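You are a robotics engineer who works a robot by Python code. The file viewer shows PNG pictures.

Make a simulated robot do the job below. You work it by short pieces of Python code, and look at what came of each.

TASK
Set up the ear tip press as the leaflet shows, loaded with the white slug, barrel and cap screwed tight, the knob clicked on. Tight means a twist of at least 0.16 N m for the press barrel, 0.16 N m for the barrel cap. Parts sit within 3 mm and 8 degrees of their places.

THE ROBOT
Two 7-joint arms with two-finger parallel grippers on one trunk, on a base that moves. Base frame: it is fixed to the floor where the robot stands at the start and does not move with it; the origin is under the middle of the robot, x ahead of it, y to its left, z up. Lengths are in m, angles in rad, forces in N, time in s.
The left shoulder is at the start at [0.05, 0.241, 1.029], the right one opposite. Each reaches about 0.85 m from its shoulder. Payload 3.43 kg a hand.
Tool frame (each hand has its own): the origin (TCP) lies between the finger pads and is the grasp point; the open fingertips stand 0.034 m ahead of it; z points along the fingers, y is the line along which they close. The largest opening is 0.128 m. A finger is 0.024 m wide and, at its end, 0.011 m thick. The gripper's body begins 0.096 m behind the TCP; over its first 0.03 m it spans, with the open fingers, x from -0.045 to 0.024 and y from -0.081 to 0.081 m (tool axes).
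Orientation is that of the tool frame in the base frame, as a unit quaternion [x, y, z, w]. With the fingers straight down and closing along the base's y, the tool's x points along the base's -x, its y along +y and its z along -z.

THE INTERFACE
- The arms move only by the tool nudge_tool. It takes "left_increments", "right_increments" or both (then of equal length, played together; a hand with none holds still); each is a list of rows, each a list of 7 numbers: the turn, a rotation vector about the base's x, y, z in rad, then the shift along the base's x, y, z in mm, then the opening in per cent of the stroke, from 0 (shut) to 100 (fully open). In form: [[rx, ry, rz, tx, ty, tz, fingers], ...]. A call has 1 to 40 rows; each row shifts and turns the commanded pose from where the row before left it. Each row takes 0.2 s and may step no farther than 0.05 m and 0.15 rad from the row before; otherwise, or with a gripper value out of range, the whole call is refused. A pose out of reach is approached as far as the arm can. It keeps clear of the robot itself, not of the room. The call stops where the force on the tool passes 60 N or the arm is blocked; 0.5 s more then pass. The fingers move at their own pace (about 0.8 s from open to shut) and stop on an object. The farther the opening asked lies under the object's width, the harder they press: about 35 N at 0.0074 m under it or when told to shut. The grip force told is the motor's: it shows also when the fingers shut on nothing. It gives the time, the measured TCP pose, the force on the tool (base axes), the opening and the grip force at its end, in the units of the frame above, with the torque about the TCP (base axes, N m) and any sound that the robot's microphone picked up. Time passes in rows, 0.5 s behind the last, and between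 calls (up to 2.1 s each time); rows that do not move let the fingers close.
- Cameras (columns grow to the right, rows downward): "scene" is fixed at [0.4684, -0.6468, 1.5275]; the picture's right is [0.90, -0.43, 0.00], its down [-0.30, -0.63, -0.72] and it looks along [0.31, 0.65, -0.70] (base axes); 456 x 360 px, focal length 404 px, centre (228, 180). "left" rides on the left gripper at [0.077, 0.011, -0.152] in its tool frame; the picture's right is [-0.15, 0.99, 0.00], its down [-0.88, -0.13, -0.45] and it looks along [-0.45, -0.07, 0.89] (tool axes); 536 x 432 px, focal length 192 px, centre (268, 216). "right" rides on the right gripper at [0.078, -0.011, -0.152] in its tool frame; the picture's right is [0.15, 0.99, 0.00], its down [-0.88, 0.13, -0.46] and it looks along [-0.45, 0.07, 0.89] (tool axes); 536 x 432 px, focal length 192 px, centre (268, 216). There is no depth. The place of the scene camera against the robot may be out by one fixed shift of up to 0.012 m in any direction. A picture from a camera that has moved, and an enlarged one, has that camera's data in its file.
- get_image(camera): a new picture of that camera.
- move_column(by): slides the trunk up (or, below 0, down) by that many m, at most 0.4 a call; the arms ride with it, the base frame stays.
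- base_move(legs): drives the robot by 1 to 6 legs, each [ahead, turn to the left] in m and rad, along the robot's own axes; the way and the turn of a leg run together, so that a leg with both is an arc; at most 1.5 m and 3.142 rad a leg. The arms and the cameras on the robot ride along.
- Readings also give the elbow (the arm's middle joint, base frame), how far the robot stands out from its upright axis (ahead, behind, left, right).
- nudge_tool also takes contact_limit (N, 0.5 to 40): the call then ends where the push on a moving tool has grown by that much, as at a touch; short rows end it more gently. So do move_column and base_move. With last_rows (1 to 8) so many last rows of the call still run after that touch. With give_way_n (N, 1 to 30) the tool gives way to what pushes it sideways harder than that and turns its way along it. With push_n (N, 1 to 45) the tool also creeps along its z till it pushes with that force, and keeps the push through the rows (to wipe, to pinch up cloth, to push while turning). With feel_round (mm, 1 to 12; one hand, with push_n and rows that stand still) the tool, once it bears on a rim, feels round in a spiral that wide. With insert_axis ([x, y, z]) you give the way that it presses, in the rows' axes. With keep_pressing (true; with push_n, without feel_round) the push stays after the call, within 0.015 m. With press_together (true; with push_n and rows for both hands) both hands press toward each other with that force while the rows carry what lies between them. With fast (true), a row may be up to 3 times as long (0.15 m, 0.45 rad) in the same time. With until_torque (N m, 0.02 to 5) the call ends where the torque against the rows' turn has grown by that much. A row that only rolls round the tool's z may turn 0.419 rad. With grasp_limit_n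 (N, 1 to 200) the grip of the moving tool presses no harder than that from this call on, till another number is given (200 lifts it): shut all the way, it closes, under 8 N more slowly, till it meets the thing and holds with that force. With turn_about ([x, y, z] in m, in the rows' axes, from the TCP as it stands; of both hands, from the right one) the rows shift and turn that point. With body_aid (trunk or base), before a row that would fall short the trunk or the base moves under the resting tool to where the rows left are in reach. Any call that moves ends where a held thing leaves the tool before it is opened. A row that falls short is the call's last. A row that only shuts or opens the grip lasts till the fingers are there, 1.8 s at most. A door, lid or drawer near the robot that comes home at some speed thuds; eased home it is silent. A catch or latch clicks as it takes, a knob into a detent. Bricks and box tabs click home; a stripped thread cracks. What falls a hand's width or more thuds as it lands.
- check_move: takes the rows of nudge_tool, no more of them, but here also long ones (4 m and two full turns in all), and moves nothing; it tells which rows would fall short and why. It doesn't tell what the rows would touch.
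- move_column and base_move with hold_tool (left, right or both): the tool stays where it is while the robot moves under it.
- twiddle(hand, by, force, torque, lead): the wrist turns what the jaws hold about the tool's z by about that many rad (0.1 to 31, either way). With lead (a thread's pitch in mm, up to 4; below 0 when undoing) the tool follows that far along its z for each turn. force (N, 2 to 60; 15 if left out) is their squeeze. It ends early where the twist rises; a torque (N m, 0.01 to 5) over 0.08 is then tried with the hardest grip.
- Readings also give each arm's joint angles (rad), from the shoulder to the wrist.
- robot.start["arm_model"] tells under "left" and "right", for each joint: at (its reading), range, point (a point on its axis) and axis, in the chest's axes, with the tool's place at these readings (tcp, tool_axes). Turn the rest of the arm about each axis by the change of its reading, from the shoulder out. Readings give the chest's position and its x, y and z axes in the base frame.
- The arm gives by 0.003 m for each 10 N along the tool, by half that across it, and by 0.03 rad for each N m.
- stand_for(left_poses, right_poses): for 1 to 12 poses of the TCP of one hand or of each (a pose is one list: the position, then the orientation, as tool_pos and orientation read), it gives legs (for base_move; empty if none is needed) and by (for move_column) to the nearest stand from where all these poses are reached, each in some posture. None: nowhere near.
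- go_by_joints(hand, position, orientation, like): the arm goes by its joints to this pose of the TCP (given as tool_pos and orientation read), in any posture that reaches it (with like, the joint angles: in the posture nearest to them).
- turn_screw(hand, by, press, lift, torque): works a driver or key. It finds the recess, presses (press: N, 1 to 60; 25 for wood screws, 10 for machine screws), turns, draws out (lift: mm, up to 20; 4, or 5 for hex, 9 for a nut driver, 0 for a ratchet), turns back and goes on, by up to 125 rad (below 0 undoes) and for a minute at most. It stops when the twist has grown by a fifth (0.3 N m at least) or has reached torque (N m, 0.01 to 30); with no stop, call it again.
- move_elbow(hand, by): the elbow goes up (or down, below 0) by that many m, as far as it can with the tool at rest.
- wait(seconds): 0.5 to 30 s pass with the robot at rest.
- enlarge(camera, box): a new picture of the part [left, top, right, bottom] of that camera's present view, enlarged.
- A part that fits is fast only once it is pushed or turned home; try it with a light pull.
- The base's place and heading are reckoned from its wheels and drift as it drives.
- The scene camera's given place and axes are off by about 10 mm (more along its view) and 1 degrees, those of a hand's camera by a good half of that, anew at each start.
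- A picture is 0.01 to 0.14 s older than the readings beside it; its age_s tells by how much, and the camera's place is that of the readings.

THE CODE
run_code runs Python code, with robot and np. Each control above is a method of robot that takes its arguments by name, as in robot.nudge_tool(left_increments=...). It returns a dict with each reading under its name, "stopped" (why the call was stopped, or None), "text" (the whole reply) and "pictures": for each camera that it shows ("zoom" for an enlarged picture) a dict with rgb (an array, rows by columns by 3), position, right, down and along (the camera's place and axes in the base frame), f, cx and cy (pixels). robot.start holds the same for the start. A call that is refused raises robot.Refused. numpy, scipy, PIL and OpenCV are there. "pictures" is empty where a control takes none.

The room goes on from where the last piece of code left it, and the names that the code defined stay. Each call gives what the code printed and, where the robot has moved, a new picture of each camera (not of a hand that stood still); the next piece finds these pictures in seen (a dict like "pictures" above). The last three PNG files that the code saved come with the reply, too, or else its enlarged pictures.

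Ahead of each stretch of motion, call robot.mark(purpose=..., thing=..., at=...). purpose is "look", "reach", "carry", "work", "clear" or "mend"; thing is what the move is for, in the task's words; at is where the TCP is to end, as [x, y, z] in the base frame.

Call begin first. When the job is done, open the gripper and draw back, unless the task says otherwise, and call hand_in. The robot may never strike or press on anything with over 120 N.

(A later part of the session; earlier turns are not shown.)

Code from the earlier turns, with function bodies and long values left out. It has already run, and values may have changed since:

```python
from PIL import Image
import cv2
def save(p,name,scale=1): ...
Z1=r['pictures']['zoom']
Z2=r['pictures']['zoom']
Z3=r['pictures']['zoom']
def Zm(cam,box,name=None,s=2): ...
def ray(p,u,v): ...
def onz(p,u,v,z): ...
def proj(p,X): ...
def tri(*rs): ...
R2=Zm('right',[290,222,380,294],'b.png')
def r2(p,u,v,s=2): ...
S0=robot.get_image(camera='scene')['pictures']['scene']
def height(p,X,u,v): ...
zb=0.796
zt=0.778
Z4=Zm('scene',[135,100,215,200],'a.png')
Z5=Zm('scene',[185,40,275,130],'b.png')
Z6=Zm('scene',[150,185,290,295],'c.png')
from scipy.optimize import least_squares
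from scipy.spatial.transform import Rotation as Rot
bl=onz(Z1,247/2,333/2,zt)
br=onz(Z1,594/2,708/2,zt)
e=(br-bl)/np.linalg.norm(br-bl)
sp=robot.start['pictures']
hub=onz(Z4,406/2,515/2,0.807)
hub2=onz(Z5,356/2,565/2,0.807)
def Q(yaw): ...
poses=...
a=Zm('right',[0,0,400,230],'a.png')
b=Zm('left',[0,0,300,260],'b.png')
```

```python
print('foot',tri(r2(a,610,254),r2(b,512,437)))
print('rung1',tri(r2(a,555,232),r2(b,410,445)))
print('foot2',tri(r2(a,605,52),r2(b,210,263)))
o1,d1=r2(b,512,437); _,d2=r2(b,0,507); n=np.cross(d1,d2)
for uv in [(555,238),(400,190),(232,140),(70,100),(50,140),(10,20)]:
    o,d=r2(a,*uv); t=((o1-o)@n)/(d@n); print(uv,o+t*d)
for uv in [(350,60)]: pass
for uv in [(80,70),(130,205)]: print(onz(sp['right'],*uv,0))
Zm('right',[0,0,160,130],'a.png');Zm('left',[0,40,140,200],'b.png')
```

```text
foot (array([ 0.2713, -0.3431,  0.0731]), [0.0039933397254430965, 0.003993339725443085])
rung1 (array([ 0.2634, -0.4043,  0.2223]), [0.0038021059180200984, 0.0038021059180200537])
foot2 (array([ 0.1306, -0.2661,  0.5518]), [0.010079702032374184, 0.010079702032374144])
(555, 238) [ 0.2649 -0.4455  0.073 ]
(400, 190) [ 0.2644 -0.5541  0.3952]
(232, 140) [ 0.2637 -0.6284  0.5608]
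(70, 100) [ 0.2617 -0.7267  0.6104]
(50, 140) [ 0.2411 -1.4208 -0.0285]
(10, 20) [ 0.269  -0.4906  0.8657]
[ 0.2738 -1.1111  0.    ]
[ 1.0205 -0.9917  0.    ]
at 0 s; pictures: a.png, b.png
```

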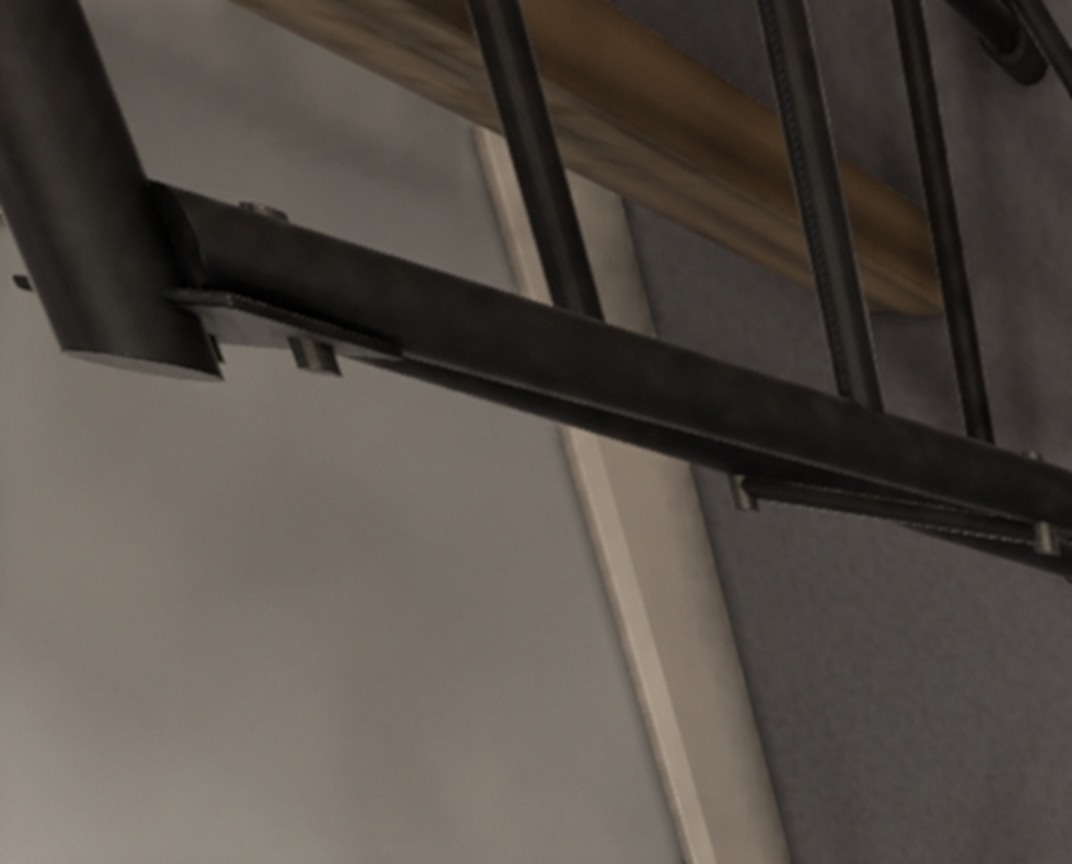

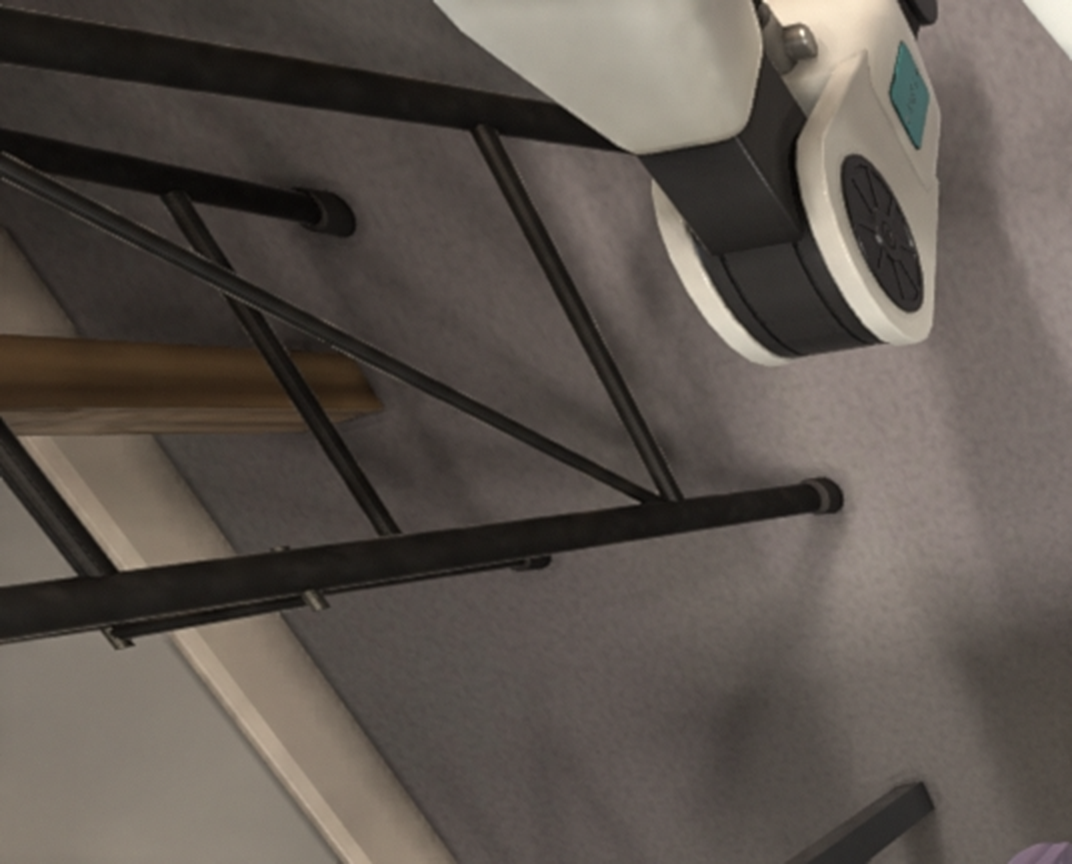

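```python
robot.mark(purpose='reach',thing='core pin of the ear tip press',at=[0.621,-0.194,1.122])
r=robot.move_column(by=0.1); print(r['stopped'])
r=robot.base_move(legs=[[0.225,0],[0,-1.047]]); print(r['text']); last=r
```

```text
None
time_s: 6.2
left_tool_pos: [0.6244, -0.1955, 1.1217]
left_orientation: [0.502, 0.865, 0.0, 0.001]
left_force: [-0.8, 0.7, -0.1]
left_moment: [0.01, 0.02, -0.04]
left_gripper_width: 0.1279
left_grip_force: 0.0
left_joint angles: [-0.33, 2.384, 0.764, 1.892, 2.375, -1.559, 0.768]
left_elbow: [0.684, 0.0992, 1.3456]
right_tool_pos: [0.3429, -0.4256, 1.1666]
right_orientation: [0.502, 0.865, 0.001, 0.0]
right_force: [-0.2, -0.6, -0.8]
right_moment: [-0.03, 0.0, 0.03]
right_gripper_width: 0.1278
right_grip_force: 0.0
right_joint angles: [2.058, 0.433, -1.358, 1.456, -1.14, 2.009, -1.972]
right_elbow: [0.0713, -0.4379, 1.2696]
trunk travel left (down, up): [-0.3, 0.101]
robot x, y, heading: [0.2271, -0.0032, -1.055]
stands out: [0.47, 0.28, 0.518, 0.421]
chest position: [0.2305, -0.0003, 1.1295]
chest axes: [[0.4956, -0.8685, 0.0001], [0.8685, 0.4956, -0.0002], [0.0001, 0.0001, 1.0]]
at 6 s; pictures: scene, right, left
```

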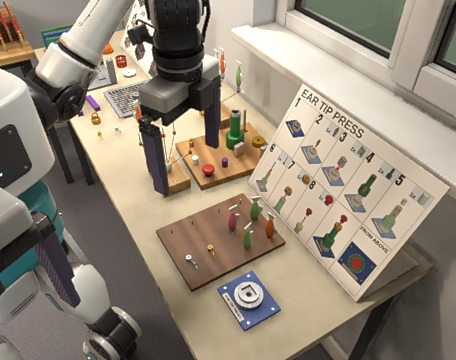

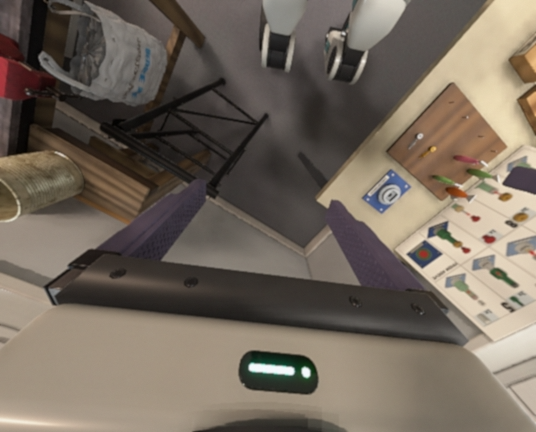

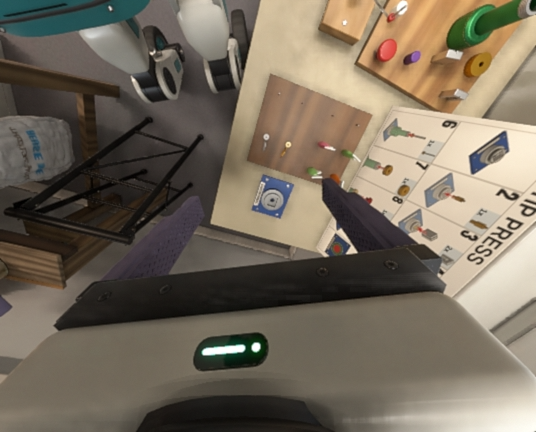

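```python
V1=seen['left']; print({k:v for k,v in V1.items() if k!='rgb'}); print(last['left_orientation'],last['left_tool_pos'])
V1a=Zm('left',[228,162,317,234],'a.png'); V1b=Zm('left',[420,40,509,112],'b.png'); V1c=Zm('left',[350,0,439,72],'c.png')
V1d=Zm('left',[447,0,536,72]); V1r=Zm('right',[342,155,431,227])
```

```text
{'position': array([ 0.5964, -0.1228,  1.2725]), 'right': array([0.9311, 0.3648, 0.0006]), 'down': array([ 0.3241, -0.8277,  0.4581]), 'along': array([ 0.1676, -0.4264, -0.8889]), 'f': 192.1, 'cx': 268.0, 'cy': 216.0, 'age_s': 0.113}
[0.502, 0.865, 0.0, 0.001] [0.6244, -0.1955, 1.1217]
at 6 s; pictures: a.png, b.png, c.png
```

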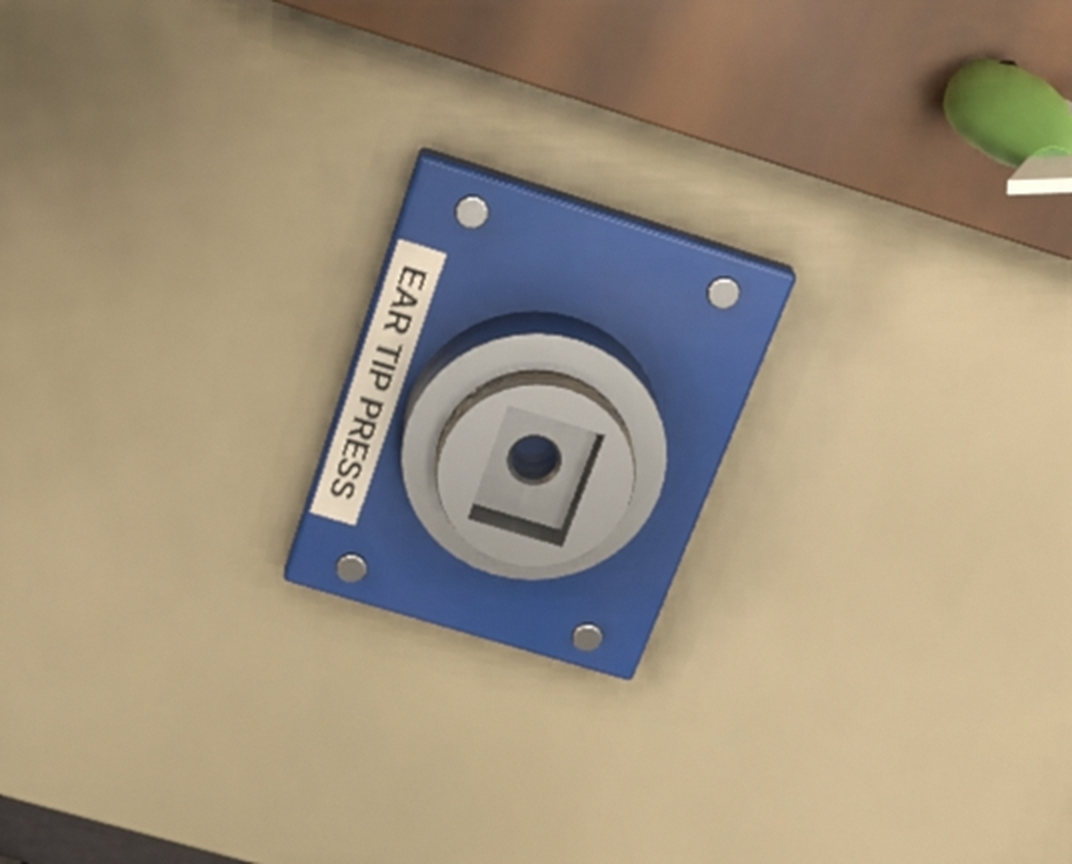

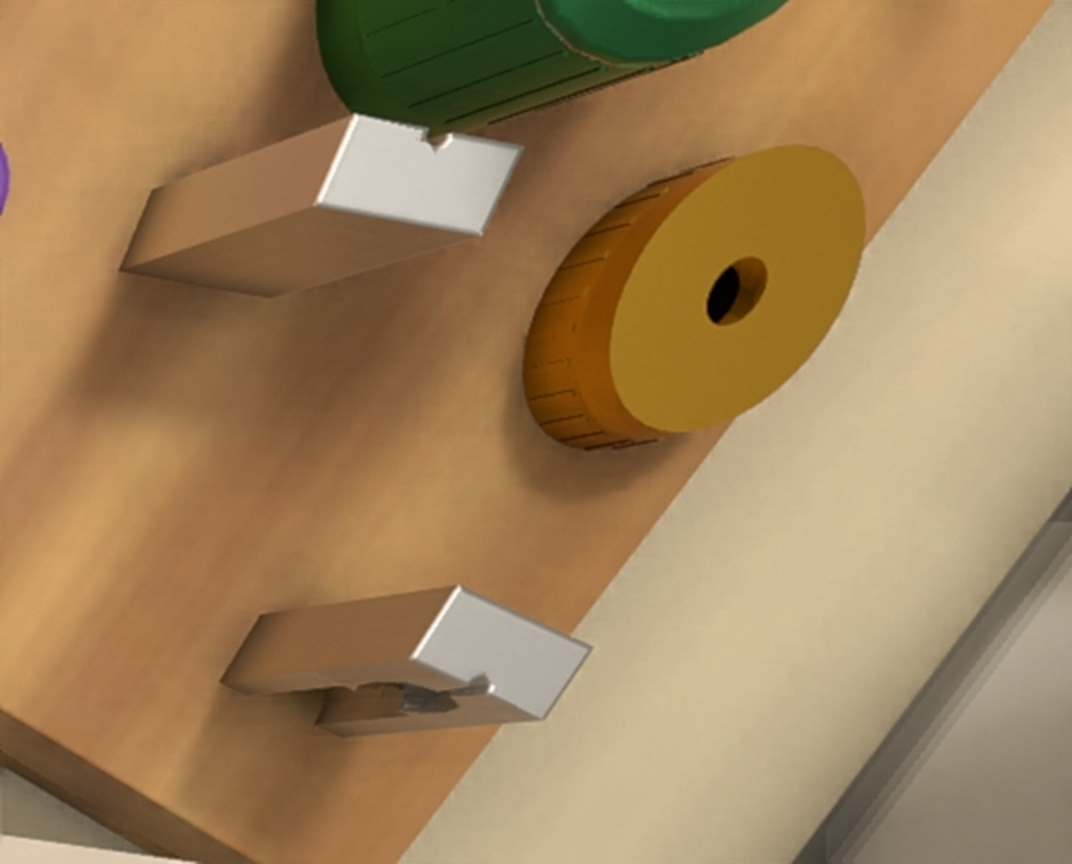

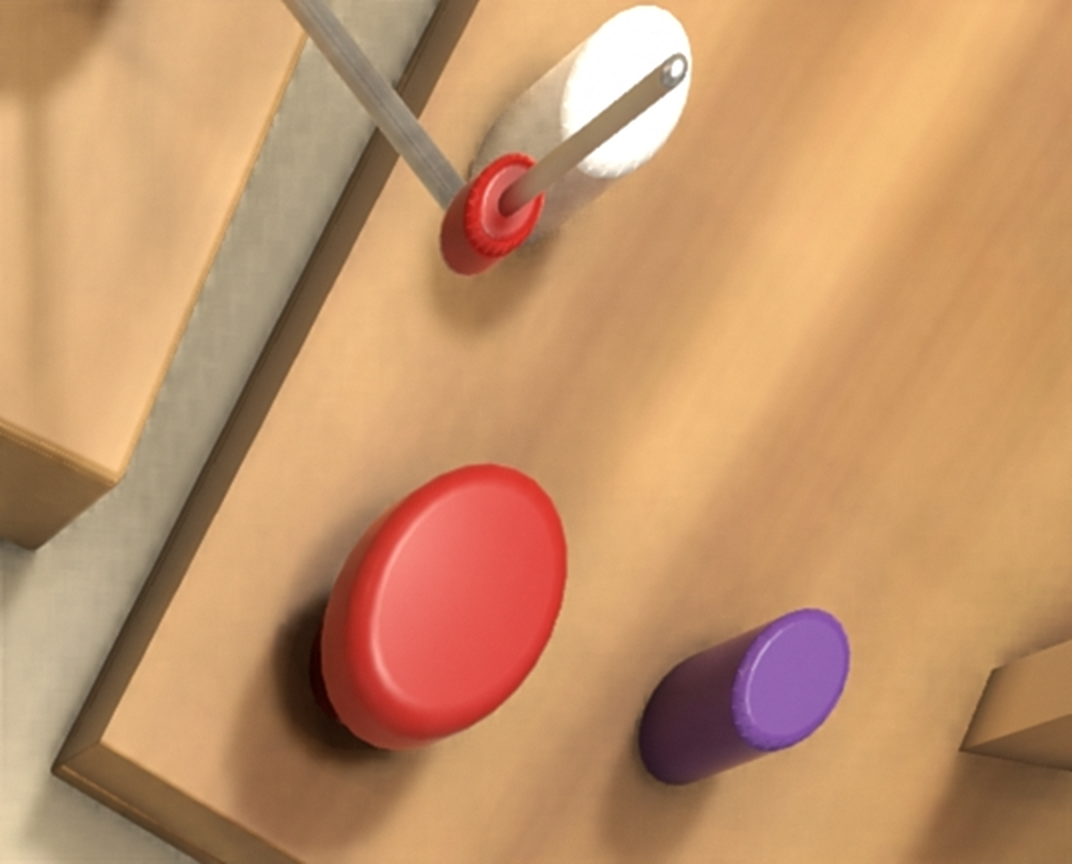

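```python
def draw(p,pts,name,s=2,col=(0,255,0),lines=(),r=4):
    im=np.array(Image.fromarray(p['rgb']).resize((p['rgb'].shape[1]*s,p['rgb'].shape[0]*s),Image.LANCZOS))
    for X in pts:
        u=proj(p,X)*s-0.5; cv2.drawMarker(im,(int(round(u[0])),int(round(u[1]))),col,cv2.MARKER_CROSS,2*r,1)
    for L in lines:
        uv=np.array([proj(p,X)*s-0.5 for X in L]); cv2.polylines(im,[np.round(uv*16).astype(np.int32)],False,col,1,cv2.LINE_AA,4)
    Image.fromarray(im).save(name)
Rt=Rot.from_quat(last['left_orientation']).as_matrix(); pt=np.array(last['left_tool_pos'])
Rc=np.c_[V1['right'],V1['down'],V1['along']]
print(Rt.T@Rc, Rt.T@(V1['position']-pt))
p0=sp['left']; R0=Rot.from_quat([0,1,0,0]).as_matrix(); print(R0.T@np.c_[p0['right'],p0['down'],p0['along']],R0.T@(p0['position']-np.array(robot.start['left_tool_pos'])))
F1=Zm('left',[140,180,229,252]); F2=Zm('left',[300,165,389,237])
w=0.1279/2
for F,nm in((F1,'a.png'),(F2,'b.png')):
    draw(F,[pt+Rt@np.array([x,y,z]) for x in(-.012,.012) for y in(-w,w) for z in (0.034,0)],nm)
```

```text
[[-0.1452 -0.8802 -0.4518]
 [ 0.9894 -0.1288 -0.0669]
 [ 0.0006 -0.4567  0.8896]] [ 0.0768  0.0119 -0.1509]
[[-0.1439 -0.8806 -0.4516]
 [ 0.9895 -0.1283 -0.0651]
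 [-0.0006 -0.4562  0.8899]] [ 0.0777  0.0116 -0.1511]
at 6 s; pictures: a.png, b.png
```

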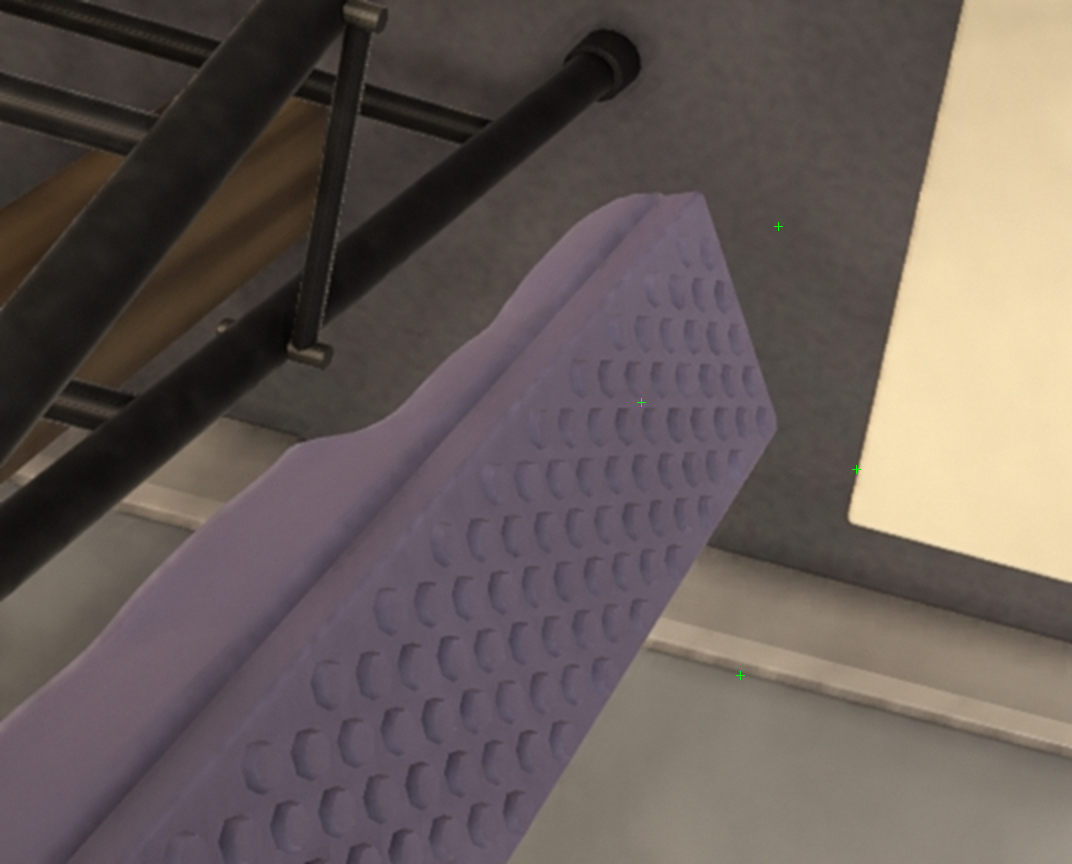

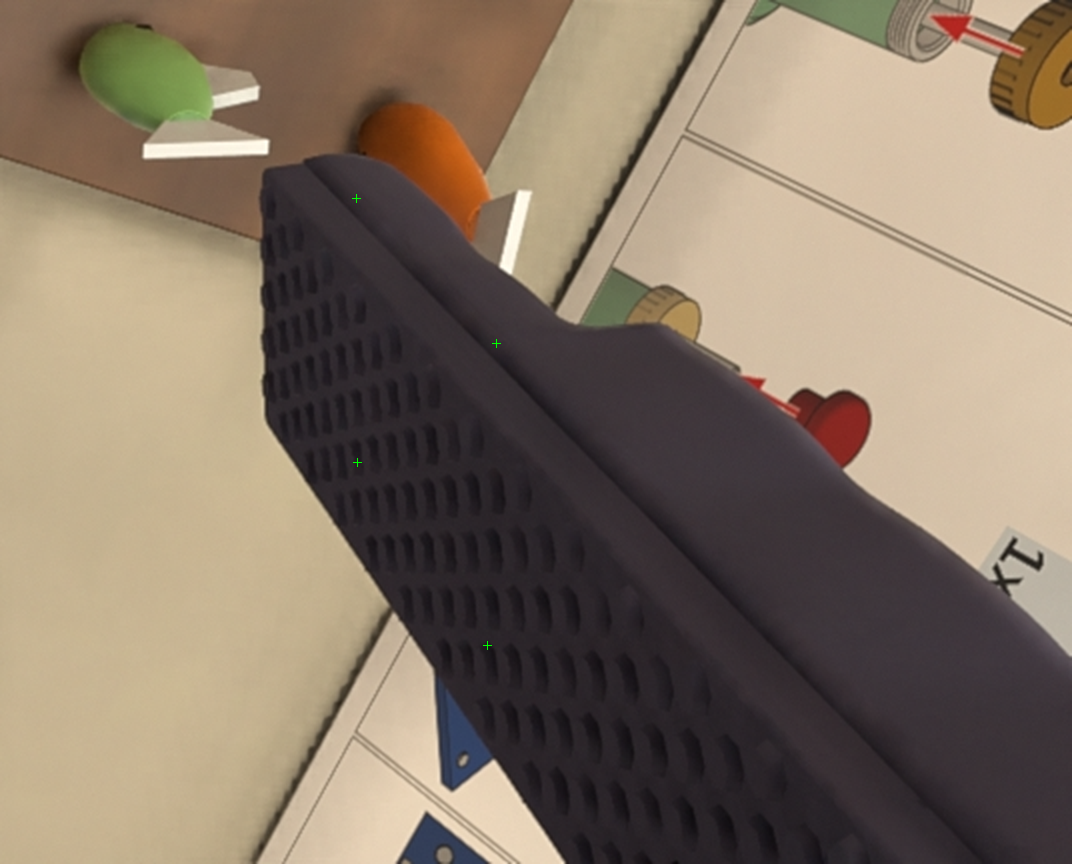

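```python
G=Zm('scene',[110,10,270,200])
w=0.064
box=[[pt+Rt@np.array([x,y,z]) for x,y in((-.045,-.081),(.024,-.081),(.024,.081),(-.045,.081),(-.045,-.081))] for z in(-0.096,-0.126)]
draw(G,[pt,V1['position']]+[pt+Rt@np.array([x,y,z]) for x in(-.012,.012) for y in(-w,w) for z in (0.034,)],'a.png',s=3,lines=box)
Zm('right',[447,130,536,230],'b.png')
```

```text
at 6 s; pictures: a.png, b.png
```

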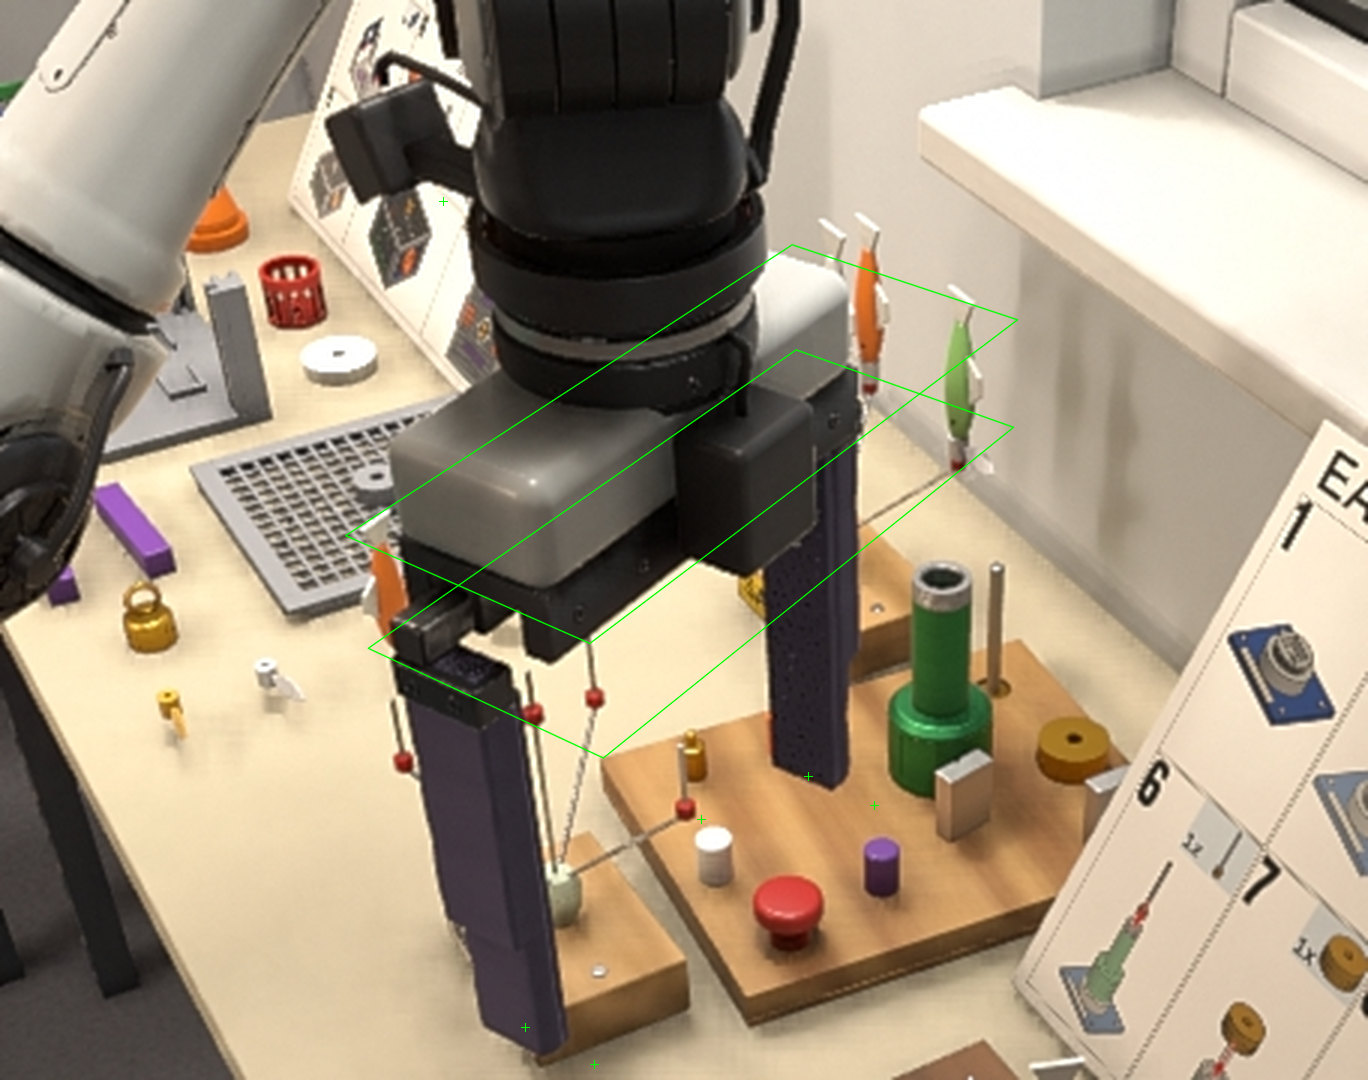

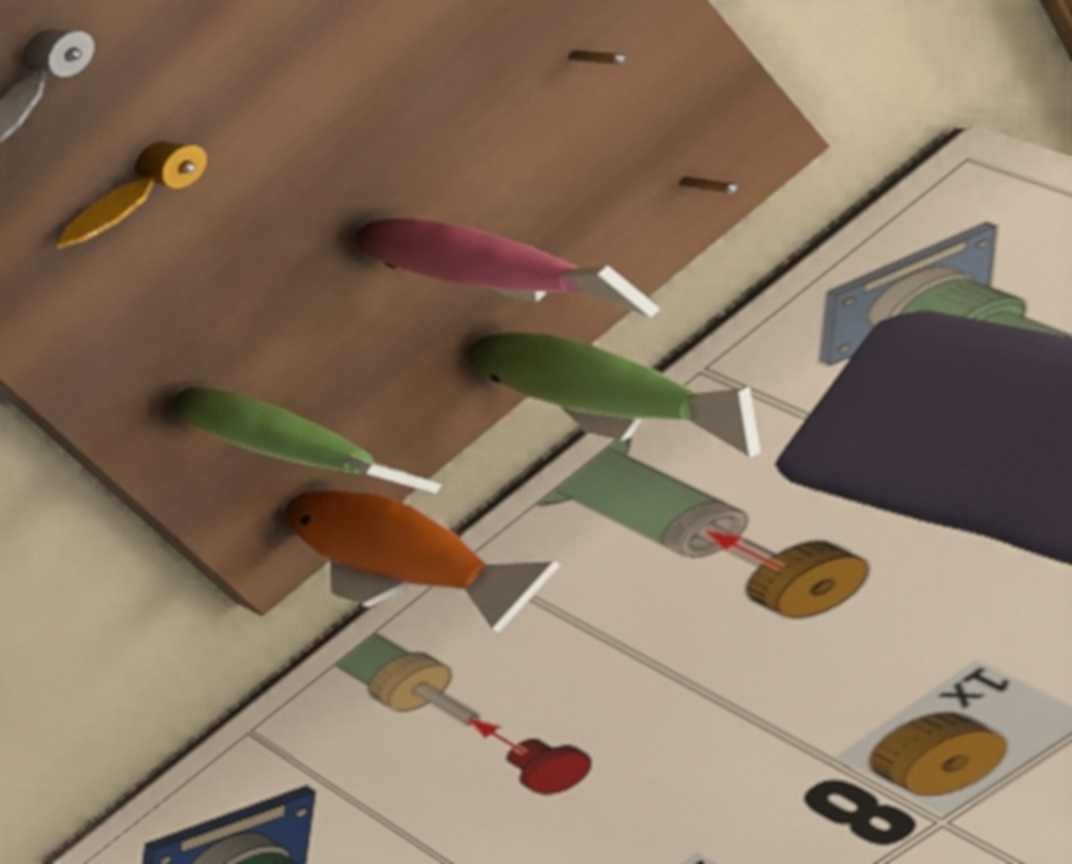

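```python
# nominal mount of the left camera in the tool frame
_Rm=np.c_[[-0.1452,0.9894,0.0],[-0.8803,-0.1292,-0.4565],[-0.4517,-0.0663,0.8897]]
U,_,Vt=np.linalg.svd(_Rm); Rm=U@Vt; tm=np.array([0.0772,0.0114,-0.1515])
def Rcam(p):
    U,_,Vt=np.linalg.svd(np.c_[p['right'],p['down'],p['along']]); return U@Vt
def toolpose(p):
    R=Rcam(p)@Rm.T; return R,np.array(p['position'])-R@tm
CAL={'left':np.zeros(6),'scene':np.zeros(6),'right':np.zeros(6)}
def camof(p):
    if p['rgb'].shape[1]==456: return 'scene'
    return p.get('cam','left')
def fix(p,c=None,dv=None):
    c=CAL[camof(p)] if c is None else c
    if '_R' not in p: p['_R']=Rcam(p)
    R=p['_R']; q=dict(p); R2=R@Rot.from_rotvec(c[:3]).as_matrix()
    q['position']=np.array(p['position'])+R@c[3:]
    if dv is not None: R2=Rot.from_rotvec(dv[:3]).as_matrix()@R2; q['position']=q['position']+dv[3:]
    q['right'],q['down'],q['along']=R2.T; q.pop('_R'); return q
OBS=[]  # (picture, name, u, v, sigma px)
def add(p,d,s=2,sig=0.7):
    for k,(u,v) in d.items(): OBS.append((p,k,u/s,v/s,sig))
TOBS=[] # (picture, tool pose picture, point in tool frame as function of finger params, u, v, sigma)
def addf(p,ptool,w,d,s=2,sig=1.0):
    for (sx,sy),(u,v) in d.items(): TOBS.append((p,ptool,w,sx,sy,u/s,v/s,sig))
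PTS={}
def vkey(p): return tuple(np.round(p['position'],4))+tuple(np.round(p['along'],4))
def BA(show=True,sv=(0.0005,0.0002)):
    global FP,DV
    names=sorted({o[1] for o in OBS}); 
    names=[n for n in names if len({vkey(o[0]) for o in OBS if o[1]==n})>1]
    obs=[o for o in OBS if o[1] in names]
    vs=sorted({vkey(o[0]) for o in obs if camof(o[0])=='left'})
    X0=[tri(*[ray(fix(o[0]),o[2],o[3]) for o in obs if o[1]==n])[0] for n in names]
    ni={n:i for i,n in enumerate(names)}; vi={v:i for i,v in enumerate(vs)}
    pics={id(o[0]):o[0] for o in obs}; pics.update({id(o[0]):o[0] for o in TOBS})
    pk={i:vkey(p) for i,p in pics.items()}
    TP=[toolpose(o[1]) for o in TOBS]
    x0=np.r_[CAL['left'],CAL['scene'],CAL['right'],np.zeros(3),np.zeros(6*len(vs)),np.ravel(X0)]
    nv=21+6*len(vs)
    def res(x):
        C={'left':x[:6],'scene':x[6:12],'right':x[12:18]}; fp=x[18:21]; dv=x[21:nv].reshape(-1,6); X=x[nv:].reshape(-1,3)
        fx={i:fix(p,C[camof(p)],dv[vi[pk[i]]] if pk[i] in vi else None) for i,p in pics.items()}
        r=[(proj(fx[id(p)],X[ni[n]])-[u,v])/sg for p,n,u,v,sg in obs]
        for (p,ptl,w,sx,sy,u,v,sg),(R,t) in zip(TOBS,TP):
            P=t+R@np.array([sx*(0.012+fp[0]),sy*(w/2+fp[1]),0.034+fp[2]])
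            q=fix(p,C[camof(p)]); r.append((proj(q,P)-[u,v])/sg)
        r+= [x[:3]/0.012,x[3:6]/0.006,x[6:9]/0.02,x[9:12]/0.015,x[12:15]/0.012,x[15:18]/0.006,fp/[0.0007,0.0007,0.0007],(dv/np.r_[[sv[0]]*3,[sv[1]]*3]).ravel()]
        return np.concatenate(r)
    s=least_squares(res,x0,x_scale=0.001,loss='soft_l1',f_scale=2.0); x=s.x
    CAL['left'],CAL['scene'],CAL['right']=x[:6].copy(),x[6:12].copy(),x[12:18].copy(); FP=x[18:21]; DV={v:x[21+6*i:27+6*i] for v,i in vi.items()}
    cov=np.linalg.inv(s.jac.T@s.jac); sd=np.sqrt(np.diag(cov))
    for n,i in ni.items(): PTS[n]=x[nv+3*i:nv+3*i+3].copy()
    if show:
        print('left',CAL['left'],'sd',sd[:6]); print('scene',CAL['scene'],'sd',sd[6:12]); print('fp',FP)
        r=s.fun[:2*(len(obs)+len(TOBS))].reshape(-1,2); print('rms',np.sqrt((r**2).mean()))
        for o,rr in zip(obs,r):
            if np.linalg.norm(rr)>2.5: print('  big',o[1],camof(o[0]),rr)
        print('finger res',r[len(obs):].round(1).tolist())
        for n,i in ni.items(): print(n,PTS[n],(sd[nv+3*i:nv+3*i+3]*1000).round(1))
    return s
add(Z3,{'A':(221,245),'B':(444,130),'C':(674,444),'D':(441,577),'nl':(369,256),'fl':(456,210),'fr':(526,308)})
add(V1a,{'A':(472,212),'B':(723,293),'C':(587,637),'D':(351,568),'nl':(510,405),'fl':(605,434),'fr':(563,546),'nr':(469,518)})
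add(V1b,{'m1a':(316,205),'m1b':(482,236),'m1d':(523,147),'m1c':(354,114),'m1a0':(120,270),'m1b0':(270,297),'cap':(737,290),'m2c':(458,585),'m2a':(412,659),'m2d':(592,647),'m2b':(543,719),'m2a0':(221,681),'m2c0':(260,615)},sig=1)
add(Z2,{'m1a':(573,384),'m1b':(630,349),'m1d':(609,336),'m1c':(551,368),'m1a0':(573,465),'m1b0':(629,435),'cap':(745,319),'m2c':(761,378),'m2a':(780,399),'purple':(474,476),'white':(238,461),'bnr':(286,683),'rigfr':(192,331),'pin':(206,313),'rod':(637,78),'orange':(336,285),'barrel':(560,92)},sig=1)
add(V1c,{'purple':(793,678),'white':(627,91),'bnr':(102,740),'rigfr':(676,69)},sig=1.2)
addf(F1,F1,0.1279,{(1,-1):(702,192),(-1,-1):(779,425)},sig=1.5); addf(F2,F2,0.1279,{(1,1):(263,169),(-1,1):(267,420)},sig=1.5)
addf(G,V1,0.1279,{(1,1):(772/1.5,765/1.5),(-1,1):(833/1.5,790/1.5)},sig=1.5)
s=BA()
```

```text
left [-0.0071  0.0029 -0.0026  0.0072  0.002  -0.0002] sd [0.0096 0.0091 0.0023 0.002  0.002  0.0021]
scene [ 0.0086  0.0178  0.0231 -0.0009  0.0122 -0.0168] sd [0.0098 0.007  0.0085 0.0048 0.0068 0.0111]
fp [-0.0006 -0.0003  0.    ]
rms 0.2960900210663565
finger res [[-0.1, 0.1], [0.0, -0.2], [0.2, -0.1], [0.0, 0.3], [-0.2, 0.3], [-0.1, 0.4]]
A [ 0.657  -0.2595  0.7895] [3.  2.9 7.2]
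B [ 0.7148 -0.2563  0.7892] [3.4 2.9 7.3]
C [ 0.72   -0.3455  0.7898] [3.7 3.8 7.7]
D [ 0.662  -0.3489  0.7901] [3.2 3.7 7.6]
bnr [0.735  0.0304 0.7996] [3.2 4.7 8. ]
cap [0.9509 0.1086 0.8155] [7.5 6.7 9.2]
fl [ 0.699  -0.288   0.8131] [3.2 3.  6.8]
fr [ 0.7004 -0.3154  0.814 ] [3.2 3.2 6.9]
m1a [0.8674 0.0821 0.8368] [5.4 5.8 8.1]
m1a0 [0.8656 0.0803 0.8017] [5.7 6.  9.1]
m1b [0.8922 0.0876 0.8388] [6.  5.9 8.1]
m1b0 [0.8921 0.0874 0.7999] [6.3 6.3 9.3]
m1c [0.8639 0.0918 0.838 ] [5.4 6.  8.2]
m1d [0.8899 0.098  0.8381] [6.  6.2 8.3]
m2a [0.9262 0.0436 0.8366] [6.4 5.1 7.9]
m2c [0.9235 0.0528 0.8392] [6.4 5.2 7.8]
nl [ 0.6773 -0.2892  0.8132] [3.  3.  6.8]
purple [0.8225 0.0681 0.8242] [4.6 5.5 8.1]
rigfr [0.7252 0.0624 0.9249] [2.2 4.3 5.3]
white [0.7553 0.111  0.8246] [3.5 6.4 8.6]
at 6 s; pictures: none, as the robot has not moved
```

```python
from scipy.interpolate import CubicSpline, PchipInterpolator
from scipy.spatial.transform import Slerp
def RY(yaw,tilt=0.0):
    # tool down; yaw about base z (deg); tilt (deg) about the tool's y, >0 leans the hand's body toward its camera side
    return Rot.from_rotvec([0,0,np.radians(yaw)])*Rot.from_quat([0,1,0,0])*Rot.from_rotvec([0,-np.radians(tilt),0])
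GRIP=100.0
def pose():
    p=robot.get_image(camera='left')['pictures']['left']; R,t=toolpose(p); return t,Rot.from_matrix(R)
def yawof(R):
    y=R.as_matrix()[:,1]; return np.degrees(np.arctan2(-y[0],y[1]))
def plan(wps,R1=None,grip=None,step=38,rstep=0.12,rot=(0,1),gr=(0,1),via=None,start=None,nmin=2):
    p0,R0=pose() if start is None else start
    P=np.array([p0]+[np.array(w,float) for w in wps])
    d=np.r_[0,np.cumsum(np.linalg.norm(np.diff(P,axis=0),axis=1)+1e-6)]
    f=PchipInterpolator(d/d[-1],P)
    R1=R0 if R1 is None else R1
    # split the turn: yaw about base z (optionally the long way: via = wanted yaw change in deg) and the remaining lean
    dy=(yawof(R1)-yawof(R0)+180)%360-180
    if via is not None: dy+=360*round((via-dy)/360)
    rest=((Rot.from_rotvec([0,0,np.radians(dy)])*R0).inv()*R1).as_rotvec()
    g0=GRIP; g1=GRIP if grip is None else grip
    for n in range(nmin,81):
        t=np.linspace(0,1,n+1); a=0.22
        s=np.where(t<a,t*t/(2*a*(1-a)),np.where(t>1-a,1-(1-t)**2/(2*a*(1-a)),(t-a/2)/(1-a)))
        X=f(s); u=np.clip((s-rot[0])/(rot[1]-rot[0]),0,1); v=np.clip((s-gr[0])/(gr[1]-gr[0]),0,1)
        Rs=[Rot.from_rotvec([0,0,np.radians(dy)*k])*R0*Rot.from_rotvec(rest*k) for k in u]
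        rows=[list((Rs[i+1]*Rs[i].inv()).as_rotvec())+list((X[i+1]-X[i])*1000)+[g0+(g1-g0)*v[i+1]] for i in range(n)]
        A=np.array(rows)
        if np.linalg.norm(A[:,3:6],axis=1).max()<=step and np.linalg.norm(A[:,:3],axis=1).max()<=rstep: break
    return [[float(x) for x in r_] for r_ in rows]
def brief(r):
    print('stopped:',r['stopped'],'| pos',r['left_tool_pos'],'F',r['left_force'],'M',r['left_moment'],'w',r['left_gripper_width'],'gf',r['left_grip_force'],'j',r['left_joint angles'])
    ex=[l for l in r['text'].split('\n') if not l.startswith(('time_s','left_','right_','trunk','robot x','stands','chest'))]
    if ex: print('   ',ex)
def do(rows,**k):
    global GRIP,last
    last=robot.nudge_tool(left_increments=rows,**k); GRIP=rows[-1][6]; brief(last)
    t,R=pose(); print('    cam-pose',t,'yaw',round(yawof(R),2),'z-axis',R.as_matrix()[:,2]); return last
def go(wps,R1=None,grip=None,check=True,kw={},**k):
    rows=plan(wps,R1,grip,**k)
    if check:
        c=robot.check_move(left_increments=rows[:40]); print(len(rows),'rows; check:',c['text'][:300])
        if 'short' in c['text'] and 'no row' not in c['text'].lower() and 'none' not in c['text'].lower(): print('NOT RUN'); return None
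    return do(rows,**kw)
print(onz(fix(Z2),103,156.5,0.826))
print(RY(0,10).as_matrix())
rows=plan([[0.745,0.0,1.05]],RY(-15))
print(len(rows)); print(robot.check_move(left_increments=rows))
```

```text
[0.7771 0.1883 0.826 ]
[[-0.9848  0.      0.1736]
 [ 0.      1.      0.    ]
 [-0.1736  0.     -0.9848]]
9
{'stopped': None, 'text': 'every row is in reach', 'every row is in reach': '', 'pictures': {}}
at 6 s; pictures: scene
```

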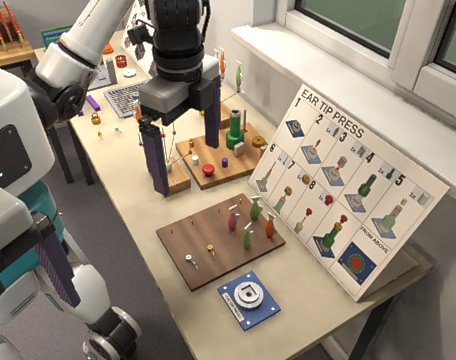

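```python
def go(wps,R1=None,grip=None,kw={},**k):
    rows=plan(wps,R1,grip,**k)
    c=robot.check_move(left_increments=rows[:40])
    if not c['text'].startswith('every row is in reach'): print(len(rows),'NOT RUN',c['text']); return None
    print(len(rows),'rows'); return do(rows,**kw)
robot.mark(purpose='reach',thing='core pin',at=[0.777,0.188,0.84])
go([[0.735,0.03,1.05]],RY(-15),grip=80)
def Zat(X,name=None,cam='left',half=44.6,s=2):
    p=robot.get_image(camera=cam)['pictures'][cam]
    if cam=='right': p['cam']='right'
    u,v=proj(fix(p),X); H,W=p['rgb'].shape[:2]; hw=half if cam!='scene' else half*38/44.6; hh=hw*H/W
    u=min(max(u,hw),W-hw); v=min(max(v,hh),H-hh)
    z=robot.enlarge(camera=cam,box=[int(round(u-hw)),int(round(v-hh)),int(round(u-hw))+int(2*hw),int(round(v-hh))+int(2*hh)])['pictures']['zoom']
    if cam=='right': z['cam']='right'
    if name: save(z,name,s)
    return z
V2a=Zat([0.689,-0.302,0.8],'a.png'); V2b=Zat([0.91,0.08,0.82],'b.png'); V2c=Zat([0.785,0.11,0.81],'c.png',half=60)
```

```text
9 rows
stopped: None | pos [0.7339, 0.0321, 1.0495] F [0.4, 0.3, -0.4] M [0.01, 0.02, 0.05] w 0.103 gf 0.0 j [0.998, 2.1, -0.613, 2.19, 2.063, -1.754, 1.063]
    ["left joints allow a turn about the tool's z of: [4.189, -2.269]"]
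    cam-pose [0.7343 0.0308 1.0506] yaw -15.18 z-axis [ 0.001   0.0011 -1.    ]
at 9 s; pictures: scene, left, a.png, b.png, c.png
```

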